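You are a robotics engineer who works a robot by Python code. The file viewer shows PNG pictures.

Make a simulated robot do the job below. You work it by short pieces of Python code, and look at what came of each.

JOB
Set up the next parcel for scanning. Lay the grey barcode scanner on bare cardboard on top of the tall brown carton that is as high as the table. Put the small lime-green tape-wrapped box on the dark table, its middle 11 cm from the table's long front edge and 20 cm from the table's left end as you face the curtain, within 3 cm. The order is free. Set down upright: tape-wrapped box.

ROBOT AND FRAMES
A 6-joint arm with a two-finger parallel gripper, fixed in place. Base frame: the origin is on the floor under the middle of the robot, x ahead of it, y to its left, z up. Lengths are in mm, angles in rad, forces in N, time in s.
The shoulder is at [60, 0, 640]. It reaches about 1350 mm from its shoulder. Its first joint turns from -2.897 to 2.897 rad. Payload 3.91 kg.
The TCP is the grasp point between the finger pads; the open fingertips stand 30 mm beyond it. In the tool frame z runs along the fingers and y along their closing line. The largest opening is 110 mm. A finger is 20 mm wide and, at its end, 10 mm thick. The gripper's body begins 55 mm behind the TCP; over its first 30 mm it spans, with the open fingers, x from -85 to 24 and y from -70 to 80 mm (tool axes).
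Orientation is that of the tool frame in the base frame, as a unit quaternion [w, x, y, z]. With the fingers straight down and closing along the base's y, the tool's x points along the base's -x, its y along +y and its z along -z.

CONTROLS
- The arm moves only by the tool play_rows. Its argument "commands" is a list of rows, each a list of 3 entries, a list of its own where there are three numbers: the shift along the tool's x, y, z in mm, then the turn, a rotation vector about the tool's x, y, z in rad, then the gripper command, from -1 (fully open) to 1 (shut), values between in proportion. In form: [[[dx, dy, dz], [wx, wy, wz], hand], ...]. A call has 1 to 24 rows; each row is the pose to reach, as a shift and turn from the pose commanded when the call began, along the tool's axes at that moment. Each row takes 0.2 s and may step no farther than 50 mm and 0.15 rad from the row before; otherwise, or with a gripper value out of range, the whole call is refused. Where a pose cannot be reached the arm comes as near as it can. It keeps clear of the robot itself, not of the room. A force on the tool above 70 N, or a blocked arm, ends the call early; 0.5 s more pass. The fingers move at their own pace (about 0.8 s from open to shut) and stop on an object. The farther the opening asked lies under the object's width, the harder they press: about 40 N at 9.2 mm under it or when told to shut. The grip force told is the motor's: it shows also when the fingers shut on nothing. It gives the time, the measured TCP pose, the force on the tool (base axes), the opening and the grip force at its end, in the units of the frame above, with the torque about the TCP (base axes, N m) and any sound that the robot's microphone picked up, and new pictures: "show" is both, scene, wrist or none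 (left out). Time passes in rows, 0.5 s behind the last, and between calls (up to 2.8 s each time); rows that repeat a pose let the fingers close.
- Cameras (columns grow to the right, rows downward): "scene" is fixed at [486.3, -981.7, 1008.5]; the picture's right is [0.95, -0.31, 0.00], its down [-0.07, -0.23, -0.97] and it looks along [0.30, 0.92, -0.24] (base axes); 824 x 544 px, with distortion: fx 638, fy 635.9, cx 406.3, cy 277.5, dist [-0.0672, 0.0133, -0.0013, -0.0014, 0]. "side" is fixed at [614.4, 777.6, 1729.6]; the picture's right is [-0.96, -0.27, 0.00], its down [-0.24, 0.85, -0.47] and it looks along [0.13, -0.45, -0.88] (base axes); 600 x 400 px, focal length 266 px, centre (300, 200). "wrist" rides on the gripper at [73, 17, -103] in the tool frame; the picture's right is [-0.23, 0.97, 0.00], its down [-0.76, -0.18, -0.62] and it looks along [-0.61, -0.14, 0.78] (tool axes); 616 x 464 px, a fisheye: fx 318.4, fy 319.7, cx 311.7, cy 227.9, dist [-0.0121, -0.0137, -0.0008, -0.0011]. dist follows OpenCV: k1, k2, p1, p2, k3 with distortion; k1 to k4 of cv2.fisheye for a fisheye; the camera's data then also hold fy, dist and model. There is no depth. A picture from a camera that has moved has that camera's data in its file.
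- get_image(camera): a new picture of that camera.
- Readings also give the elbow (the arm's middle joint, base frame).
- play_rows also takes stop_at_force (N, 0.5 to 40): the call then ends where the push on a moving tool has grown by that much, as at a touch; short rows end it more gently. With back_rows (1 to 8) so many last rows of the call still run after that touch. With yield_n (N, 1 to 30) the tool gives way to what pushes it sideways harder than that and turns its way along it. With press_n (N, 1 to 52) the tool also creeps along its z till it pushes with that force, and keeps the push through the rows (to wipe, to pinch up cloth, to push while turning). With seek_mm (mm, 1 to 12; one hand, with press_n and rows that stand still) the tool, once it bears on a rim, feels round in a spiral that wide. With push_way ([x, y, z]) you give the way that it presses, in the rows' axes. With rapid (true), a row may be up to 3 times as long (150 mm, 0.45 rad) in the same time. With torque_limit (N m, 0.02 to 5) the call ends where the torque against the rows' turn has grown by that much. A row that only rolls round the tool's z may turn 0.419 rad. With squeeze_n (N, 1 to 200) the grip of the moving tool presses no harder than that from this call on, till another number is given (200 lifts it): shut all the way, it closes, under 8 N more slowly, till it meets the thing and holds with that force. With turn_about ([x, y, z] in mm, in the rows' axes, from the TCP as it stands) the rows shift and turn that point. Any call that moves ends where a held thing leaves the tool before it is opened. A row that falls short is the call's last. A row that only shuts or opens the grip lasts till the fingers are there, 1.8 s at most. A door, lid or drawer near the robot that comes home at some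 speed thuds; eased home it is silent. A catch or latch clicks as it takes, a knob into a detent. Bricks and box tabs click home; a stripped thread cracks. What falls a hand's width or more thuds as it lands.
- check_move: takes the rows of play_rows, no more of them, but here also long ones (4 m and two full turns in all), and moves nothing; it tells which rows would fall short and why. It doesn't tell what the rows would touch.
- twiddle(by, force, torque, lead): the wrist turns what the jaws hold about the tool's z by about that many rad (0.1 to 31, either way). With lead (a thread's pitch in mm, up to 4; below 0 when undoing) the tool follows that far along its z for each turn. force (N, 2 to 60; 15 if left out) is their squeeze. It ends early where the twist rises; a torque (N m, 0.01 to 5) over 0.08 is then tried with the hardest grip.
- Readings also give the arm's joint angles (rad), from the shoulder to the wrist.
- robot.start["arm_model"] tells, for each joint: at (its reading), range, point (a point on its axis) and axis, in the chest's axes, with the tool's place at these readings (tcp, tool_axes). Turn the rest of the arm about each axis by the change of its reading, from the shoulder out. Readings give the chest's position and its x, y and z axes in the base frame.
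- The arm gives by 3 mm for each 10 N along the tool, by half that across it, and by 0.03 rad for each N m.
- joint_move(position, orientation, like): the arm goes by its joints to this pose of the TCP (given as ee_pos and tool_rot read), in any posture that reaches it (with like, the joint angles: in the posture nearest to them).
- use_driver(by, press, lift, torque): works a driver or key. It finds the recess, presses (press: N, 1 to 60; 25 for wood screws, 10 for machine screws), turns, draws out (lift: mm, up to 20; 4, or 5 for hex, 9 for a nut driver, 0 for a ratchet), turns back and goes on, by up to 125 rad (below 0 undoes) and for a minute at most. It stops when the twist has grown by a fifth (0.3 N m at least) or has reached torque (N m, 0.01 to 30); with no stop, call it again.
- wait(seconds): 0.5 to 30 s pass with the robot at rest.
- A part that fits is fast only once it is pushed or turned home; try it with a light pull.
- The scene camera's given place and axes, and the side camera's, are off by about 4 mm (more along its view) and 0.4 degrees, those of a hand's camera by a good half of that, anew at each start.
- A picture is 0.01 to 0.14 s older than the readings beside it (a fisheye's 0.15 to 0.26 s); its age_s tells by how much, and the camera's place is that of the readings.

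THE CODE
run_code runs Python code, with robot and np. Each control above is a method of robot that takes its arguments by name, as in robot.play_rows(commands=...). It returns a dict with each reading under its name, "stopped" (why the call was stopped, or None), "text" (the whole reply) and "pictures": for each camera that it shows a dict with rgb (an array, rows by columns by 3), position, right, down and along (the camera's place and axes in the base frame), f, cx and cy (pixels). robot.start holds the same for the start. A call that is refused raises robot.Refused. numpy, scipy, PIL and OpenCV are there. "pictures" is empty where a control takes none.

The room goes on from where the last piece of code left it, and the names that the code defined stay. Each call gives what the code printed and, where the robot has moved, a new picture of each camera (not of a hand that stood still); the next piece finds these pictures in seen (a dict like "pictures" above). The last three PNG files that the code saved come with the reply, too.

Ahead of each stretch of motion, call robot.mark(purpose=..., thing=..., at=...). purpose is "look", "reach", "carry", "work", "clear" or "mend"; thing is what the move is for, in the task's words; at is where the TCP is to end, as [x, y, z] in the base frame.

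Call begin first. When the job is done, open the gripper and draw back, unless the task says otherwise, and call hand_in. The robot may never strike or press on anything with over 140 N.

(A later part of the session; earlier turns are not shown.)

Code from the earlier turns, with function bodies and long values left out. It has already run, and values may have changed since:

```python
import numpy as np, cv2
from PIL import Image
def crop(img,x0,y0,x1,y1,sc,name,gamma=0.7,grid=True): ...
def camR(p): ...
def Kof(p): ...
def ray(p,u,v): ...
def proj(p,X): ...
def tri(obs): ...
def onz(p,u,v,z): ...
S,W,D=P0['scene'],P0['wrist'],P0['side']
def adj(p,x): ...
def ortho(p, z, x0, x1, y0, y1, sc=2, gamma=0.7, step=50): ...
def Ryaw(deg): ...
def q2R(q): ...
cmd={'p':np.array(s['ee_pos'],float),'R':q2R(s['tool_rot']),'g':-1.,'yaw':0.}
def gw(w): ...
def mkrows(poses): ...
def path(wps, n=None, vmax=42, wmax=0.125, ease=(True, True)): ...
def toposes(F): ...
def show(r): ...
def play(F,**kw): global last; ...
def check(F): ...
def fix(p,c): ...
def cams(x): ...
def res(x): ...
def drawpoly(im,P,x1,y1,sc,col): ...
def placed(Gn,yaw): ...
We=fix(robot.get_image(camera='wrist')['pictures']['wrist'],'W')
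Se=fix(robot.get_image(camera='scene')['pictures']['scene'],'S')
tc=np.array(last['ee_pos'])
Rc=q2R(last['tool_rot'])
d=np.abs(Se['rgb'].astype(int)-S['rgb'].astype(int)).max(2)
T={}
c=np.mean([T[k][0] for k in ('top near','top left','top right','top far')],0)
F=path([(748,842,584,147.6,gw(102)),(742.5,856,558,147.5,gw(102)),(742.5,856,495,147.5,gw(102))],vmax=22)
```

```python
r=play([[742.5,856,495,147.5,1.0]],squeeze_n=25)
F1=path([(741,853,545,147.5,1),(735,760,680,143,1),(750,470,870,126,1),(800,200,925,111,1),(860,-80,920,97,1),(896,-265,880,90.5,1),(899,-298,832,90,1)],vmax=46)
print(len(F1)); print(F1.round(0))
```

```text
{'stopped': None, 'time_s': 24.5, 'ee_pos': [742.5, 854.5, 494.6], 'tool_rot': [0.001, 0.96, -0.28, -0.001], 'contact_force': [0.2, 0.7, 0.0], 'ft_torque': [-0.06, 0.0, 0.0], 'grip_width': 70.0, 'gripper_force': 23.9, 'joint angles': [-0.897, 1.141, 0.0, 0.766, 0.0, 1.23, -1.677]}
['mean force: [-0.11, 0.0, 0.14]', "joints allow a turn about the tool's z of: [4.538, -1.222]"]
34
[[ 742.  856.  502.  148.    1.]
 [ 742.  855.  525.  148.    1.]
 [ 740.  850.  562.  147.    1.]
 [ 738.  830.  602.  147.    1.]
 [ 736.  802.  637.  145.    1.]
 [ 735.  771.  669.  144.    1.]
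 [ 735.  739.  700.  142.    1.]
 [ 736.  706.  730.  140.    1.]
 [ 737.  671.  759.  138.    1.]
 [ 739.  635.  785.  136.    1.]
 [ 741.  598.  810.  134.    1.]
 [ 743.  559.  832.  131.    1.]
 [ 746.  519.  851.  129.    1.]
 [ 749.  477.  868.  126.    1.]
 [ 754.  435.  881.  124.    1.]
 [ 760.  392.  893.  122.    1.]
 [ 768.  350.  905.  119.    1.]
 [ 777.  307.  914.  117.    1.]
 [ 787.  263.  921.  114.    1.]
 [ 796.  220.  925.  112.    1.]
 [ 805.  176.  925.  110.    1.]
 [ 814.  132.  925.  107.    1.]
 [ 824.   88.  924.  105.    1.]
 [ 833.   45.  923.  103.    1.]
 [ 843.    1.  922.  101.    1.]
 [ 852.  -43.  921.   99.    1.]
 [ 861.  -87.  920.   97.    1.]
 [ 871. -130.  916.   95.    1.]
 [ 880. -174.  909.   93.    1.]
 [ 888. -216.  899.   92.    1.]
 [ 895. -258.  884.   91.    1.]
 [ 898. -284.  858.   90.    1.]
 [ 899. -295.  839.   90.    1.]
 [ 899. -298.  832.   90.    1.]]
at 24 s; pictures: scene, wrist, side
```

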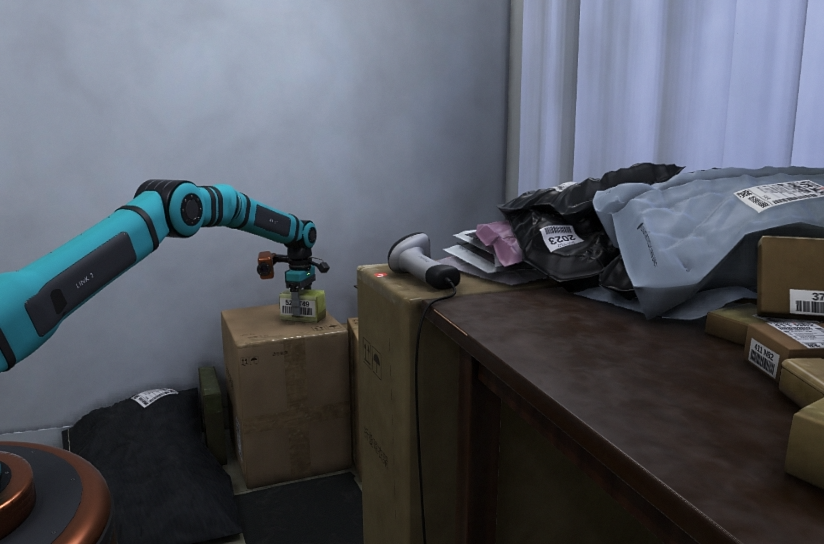

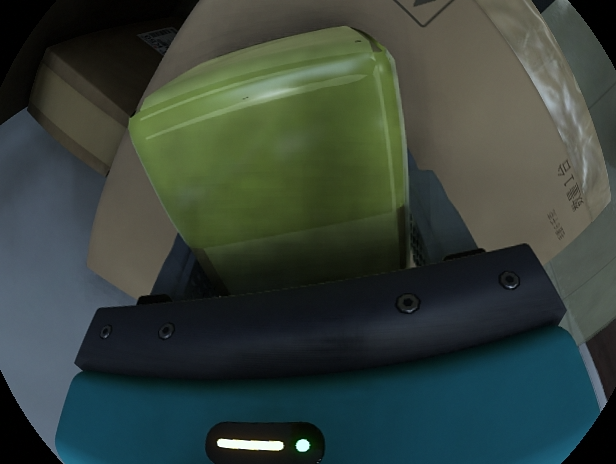

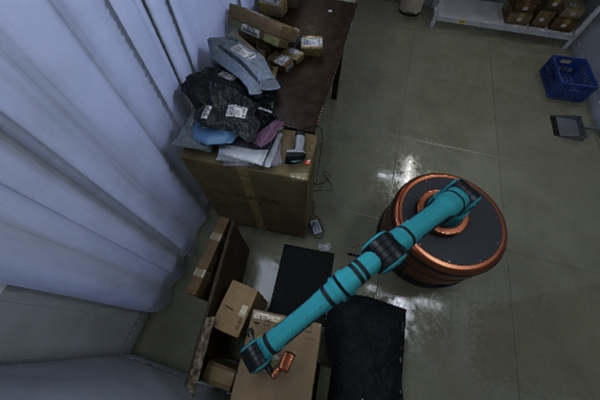

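```python
F1=path([(741,853,550,147.5,1),(735,760,690,143,1),(750,470,875,126,1),(800,200,928,111,1),(858,-80,922,97,1),(895,-265,885,90.5,1),(899,-298,832,90,1)],n=24)
print(np.linalg.norm(np.diff(F1[:,:3],axis=0),axis=1).round(0)); print(F1.round(0)); check(F1)
robot.mark(purpose='carry',thing='lime-green tape-wrapped box',at=[899,-298,802])
r=play(F1,rapid=True)
```

```text
[33. 55. 66. 67. 67. 67. 67. 67. 67. 67. 67. 67. 67. 67. 67. 67. 67. 67.
 67. 67. 54. 33. 11.]
[[ 742.  856.  506.  148.    1.]
 [ 741.  854.  539.  148.    1.]
 [ 739.  840.  592.  147.    1.]
 [ 736.  801.  646.  145.    1.]
 [ 735.  755.  695.  143.    1.]
 [ 736.  706.  740.  140.    1.]
 [ 738.  654.  780.  137.    1.]
 [ 741.  598.  817.  134.    1.]
 [ 745.  539.  848.  130.    1.]
 [ 749.  478.  873.  126.    1.]
 [ 757.  414.  892.  123.    1.]
 [ 768.  351.  908.  119.    1.]
 [ 782.  287.  921.  116.    1.]
 [ 796.  222.  927.  112.    1.]
 [ 809.  157.  928.  109.    1.]
 [ 822.   92.  927.  105.    1.]
 [ 836.   27.  926.  102.    1.]
 [ 849.  -38.  924.   99.    1.]
 [ 863. -104.  921.   96.    1.]
 [ 877. -168.  913.   94.    1.]
 [ 889. -232.  899.   91.    1.]
 [ 897. -278.  872.   90.    1.]
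 [ 899. -294.  842.   90.    1.]
 [ 899. -298.  832.   90.    1.]]
every row is in reach
{'stopped': None, 'time_s': 30.7, 'ee_pos': [899.1, -299.2, 833.8], 'tool_rot': [0.001, 0.709, -0.705, 0.001], 'contact_force': [-0.2, -0.4, -1.3], 'ft_torque': [-0.02, 0.0, 0.0], 'grip_width': 70.0, 'gripper_force': 23.8, 'joint angles': [0.342, 0.536, 0.0, 1.269, -0.003, 1.33, -1.916]}
["joints allow a turn about the tool's z of: [4.887, -1.047]"]
at 31 s; pictures: scene, wrist, side
```

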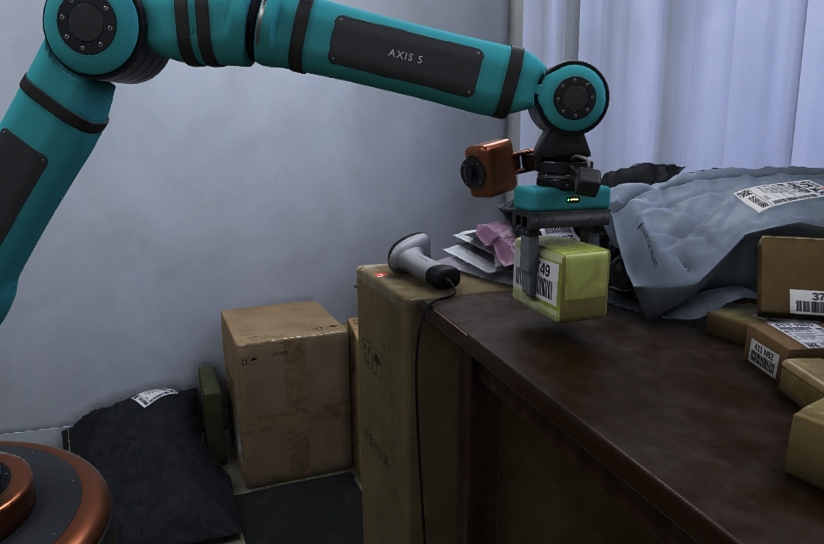

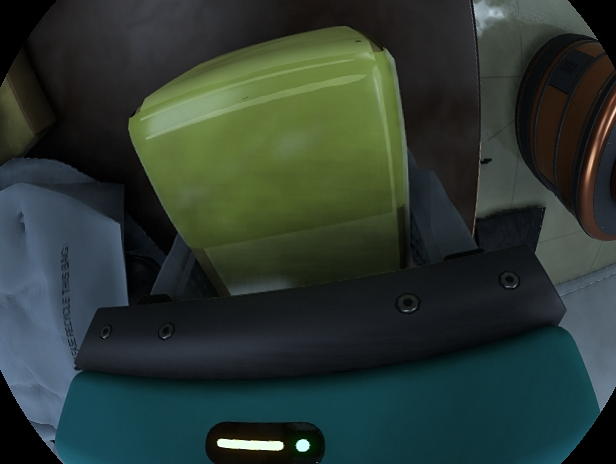

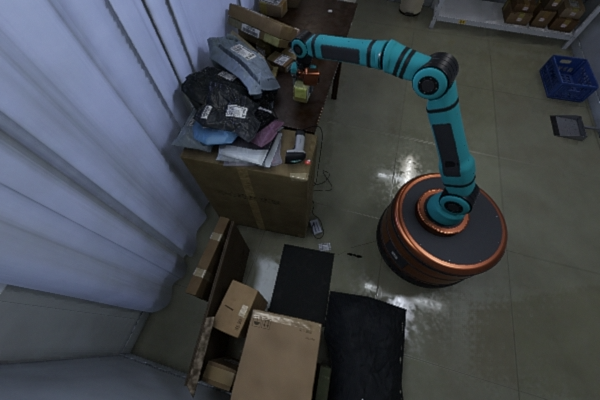

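```python
Wf=fix(seen['wrist'],'W')
print('front edge',onz(Wf,479.5,120,749),onz(Wf,476.5,230,749))
robot.mark(purpose='carry',thing='lime-green tape-wrapped box',at=[899,-298,801])
F=[[899,-298,z,90,1] for z in (827,822,817,812,808,805,803,801,799.5,798,796.5,795,793.5,792)]
r=play(F,stop_at_force=3)
```

```text
front edge [ 789.1 -287.4  749. ] [ 785.2 -191.7  749. ]
{'stopped': "stopped in row 10: the force on the tool changed by as much as was asked; the commanded pose now lies on the row's line, as far along as the tool got", 'time_s': 33.2, 'ee_pos': [900.1, -298.8, 802.8], 'tool_rot': [0.001, 0.709, -0.705, 0.0], 'contact_force': [-0.3, 0.7, -0.1], 'ft_torque': [0.05, 0.01, 0.02], 'grip_width': 70.0, 'gripper_force': 23.7, 'joint angles': [0.342, 0.546, 0.0, 1.309, -0.002, 1.283, -1.916]}
["joints allow a turn about the tool's z of: [4.887, -1.047]", "stopped in row 10: the force on the tool changed by as much as was asked; the commanded pose now lies on the row's line, as far along as the tool got"]
at 33 s; pictures: scene, wrist, side
```

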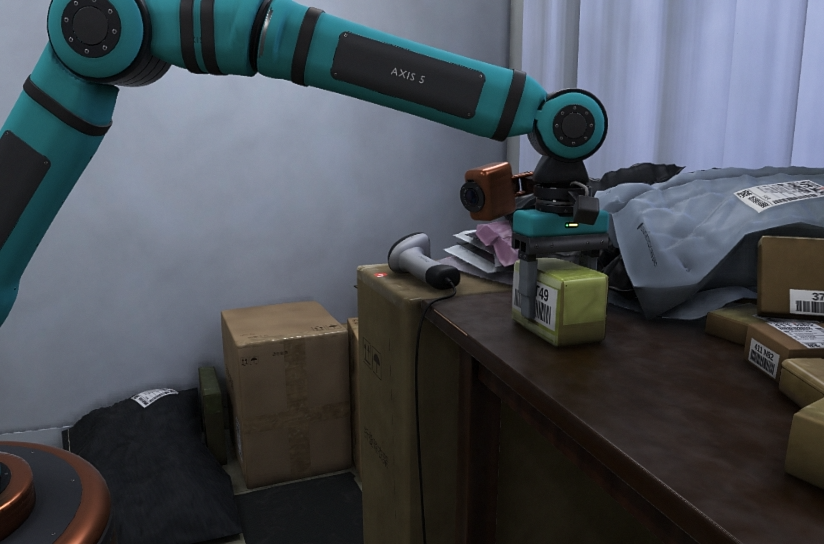

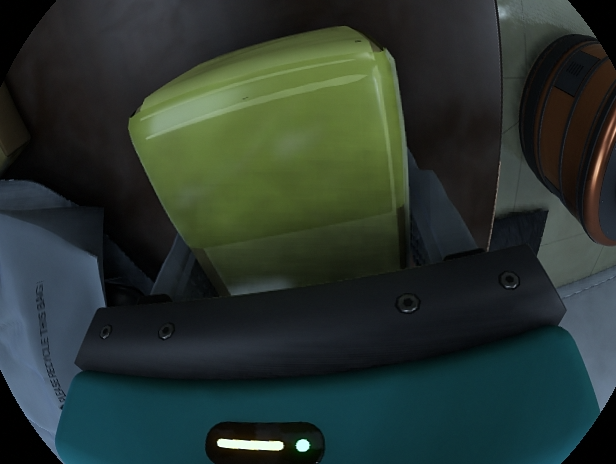

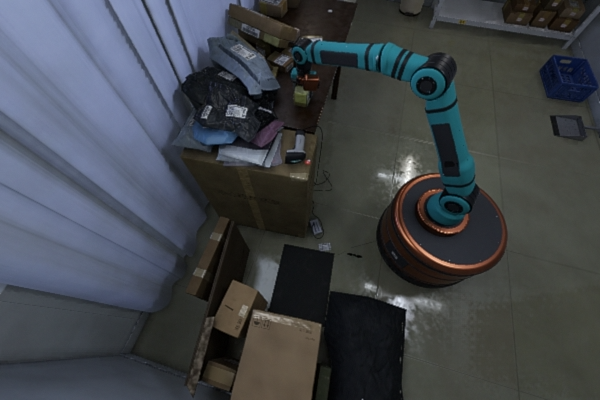

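```python
p=cmd['p'].copy()
robot.mark(purpose='clear',thing='lime-green tape-wrapped box',at=[815,-300,990])
r=play([[*p,90,-1]])
F=path([(p[0],p[1],872,90,-1),(880,-299,930,90,-1),(815,-300,990,90,-1)],vmax=36)
print(F.round(0))
r=play(F)
Sg=fix(robot.get_image(camera='scene')['pictures']['scene'],'S');Dg=fix(robot.get_image(camera='side')['pictures']['side'],'D');Wg=fix(robot.get_image(camera='wrist')['pictures']['wrist'],'W')
crop(Sg['rgb'],350,210,640,380,4,'a.png',.6)
Image.fromarray(np.hstack([ortho(Wg,831,760,1000,-400,-180,2.6,.6,20),ortho(Dg,831,760,1000,-400,-180,2.6,.6,20)])).save('b.png')
Image.fromarray(ortho(Wg,749,720,1020,-400,200,2,.6,50)).save('c.png')
```

```text
{'stopped': None, 'time_s': 33.7, 'ee_pos': [900.3, -298.4, 803.1], 'tool_rot': [0.001, 0.708, -0.706, 0.0], 'contact_force': [0.0, -0.4, -0.6], 'ft_torque': [0.03, 0.0, 0.0], 'grip_width': 110.0, 'gripper_force': 0.0, 'joint angles': [0.342, 0.546, 0.0, 1.307, -0.002, 1.285, -1.916]}
['mean force: [-0.17, 0.36, -0.47]', "joints allow a turn about the tool's z of: [4.887, -1.047]"]
[[ 900. -299.  808.   90.   -1.]
 [ 900. -299.  824.   90.   -1.]
 [ 900. -299.  850.   90.   -1.]
 [ 899. -299.  882.   90.   -1.]
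 [ 890. -299.  912.   90.   -1.]
 [ 874. -299.  939.   90.   -1.]
 [ 854. -299.  963.   90.   -1.]
 [ 833. -300.  979.   90.   -1.]
 [ 820. -300.  987.   90.   -1.]
 [ 815. -300.  990.   90.   -1.]]
{'stopped': None, 'time_s': 36.2, 'ee_pos': [814.1, -299.7, 990.5], 'tool_rot': [0.001, 0.709, -0.705, 0.0], 'contact_force': [-1.0, 0.2, -0.2], 'ft_torque': [0.01, 0.0, -0.04], 'grip_width': 110.0, 'gripper_force': 0.1, 'joint angles': [0.379, 0.37, 0.0, 1.243, -0.002, 1.525, -1.955]}
["joints allow a turn about the tool's z of: [4.887, -1.047]"]
at 36 s; pictures: scene, wrist, side, a.png, b.png, c.png
```

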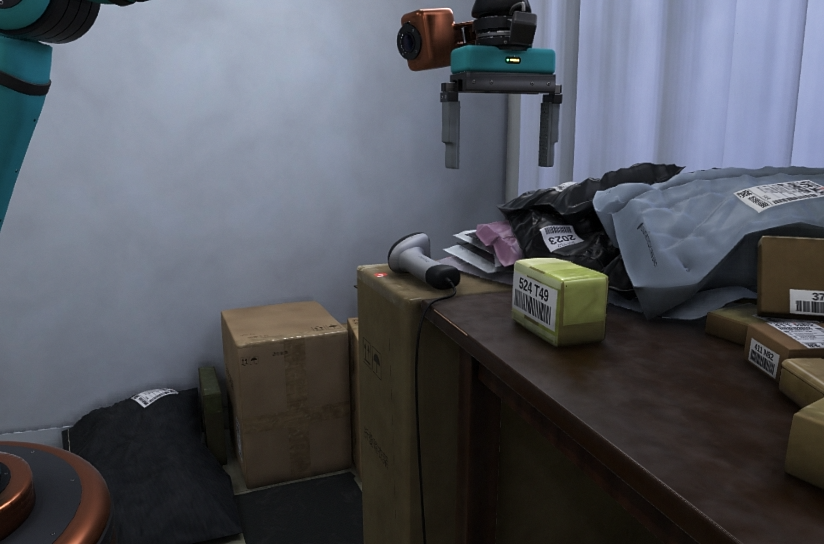

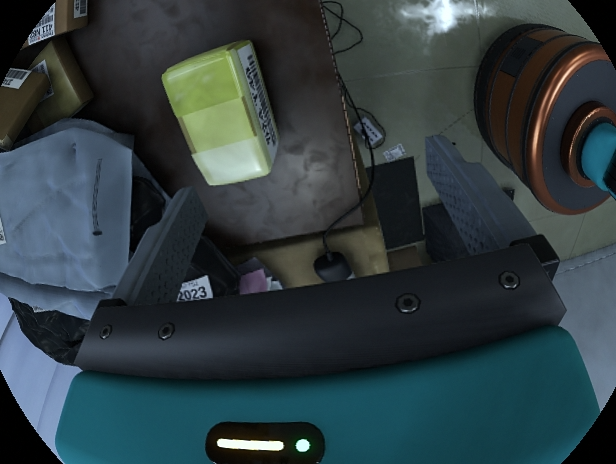

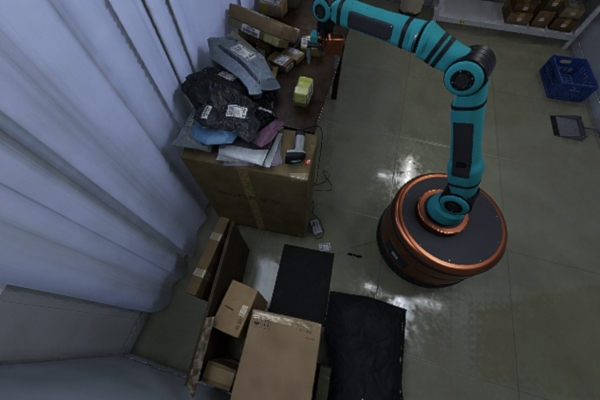

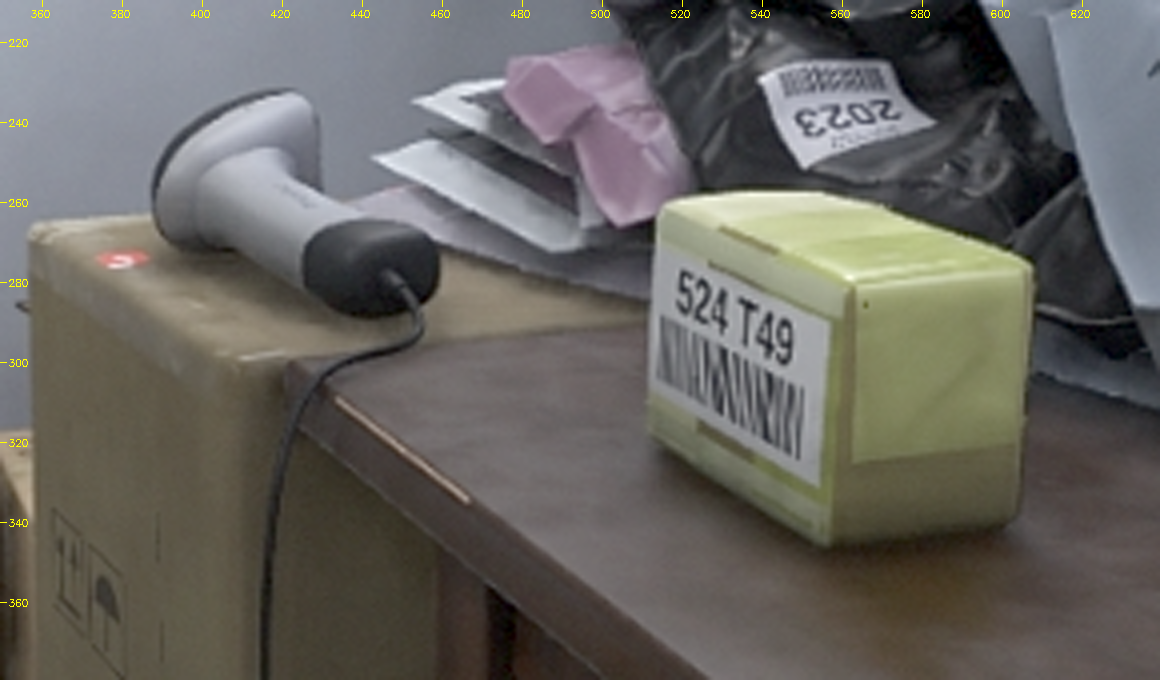

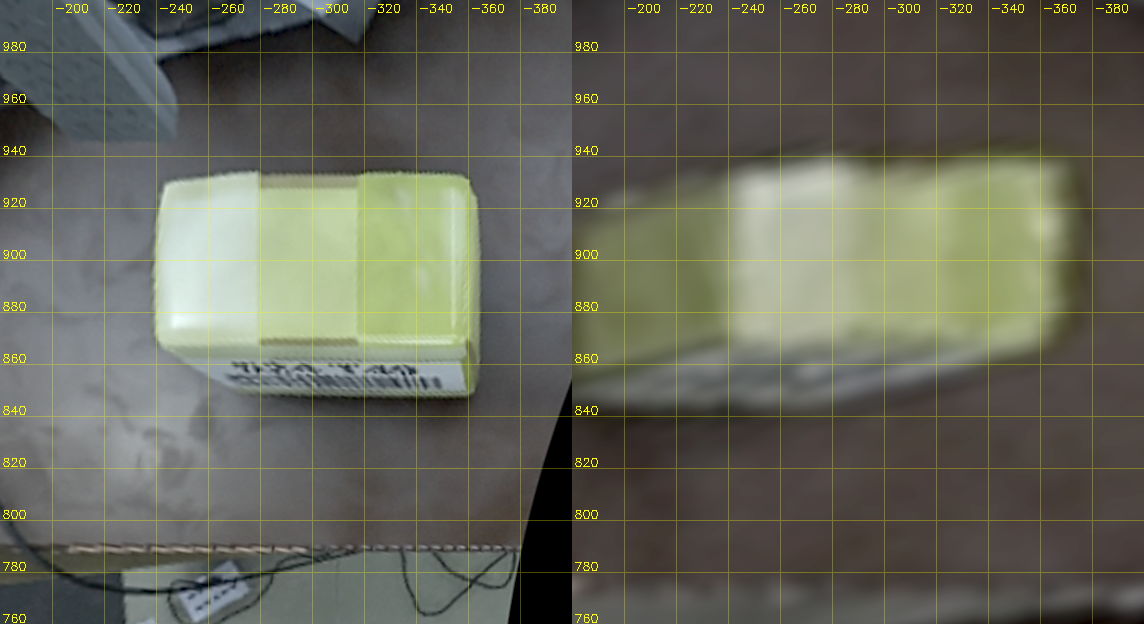

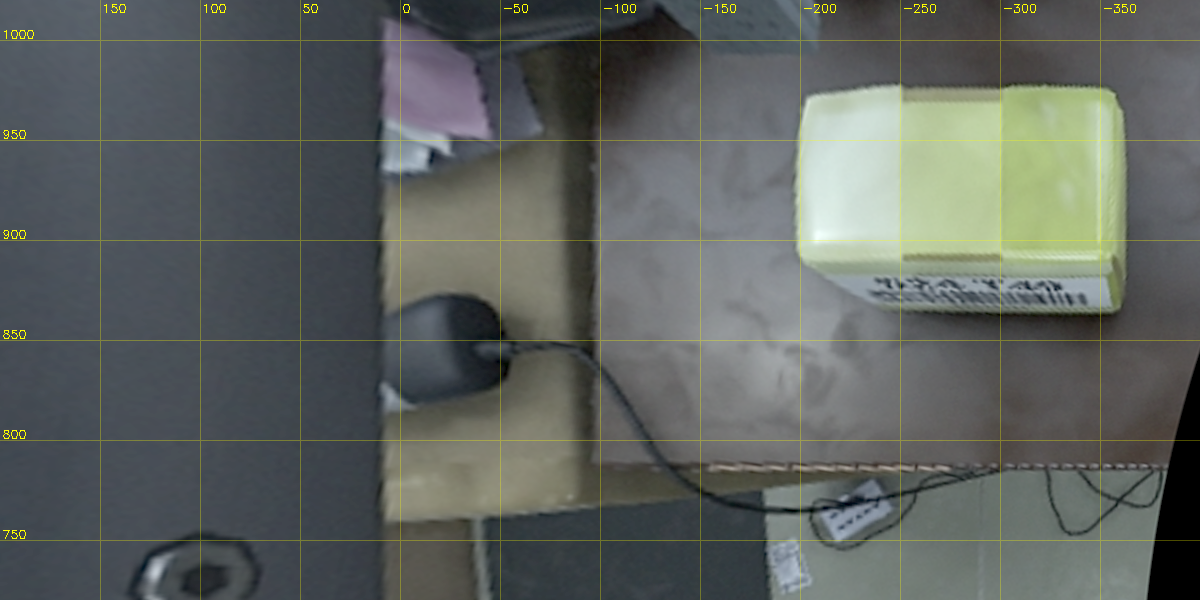

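Request:
hand_in()

```text
Handed in.
```

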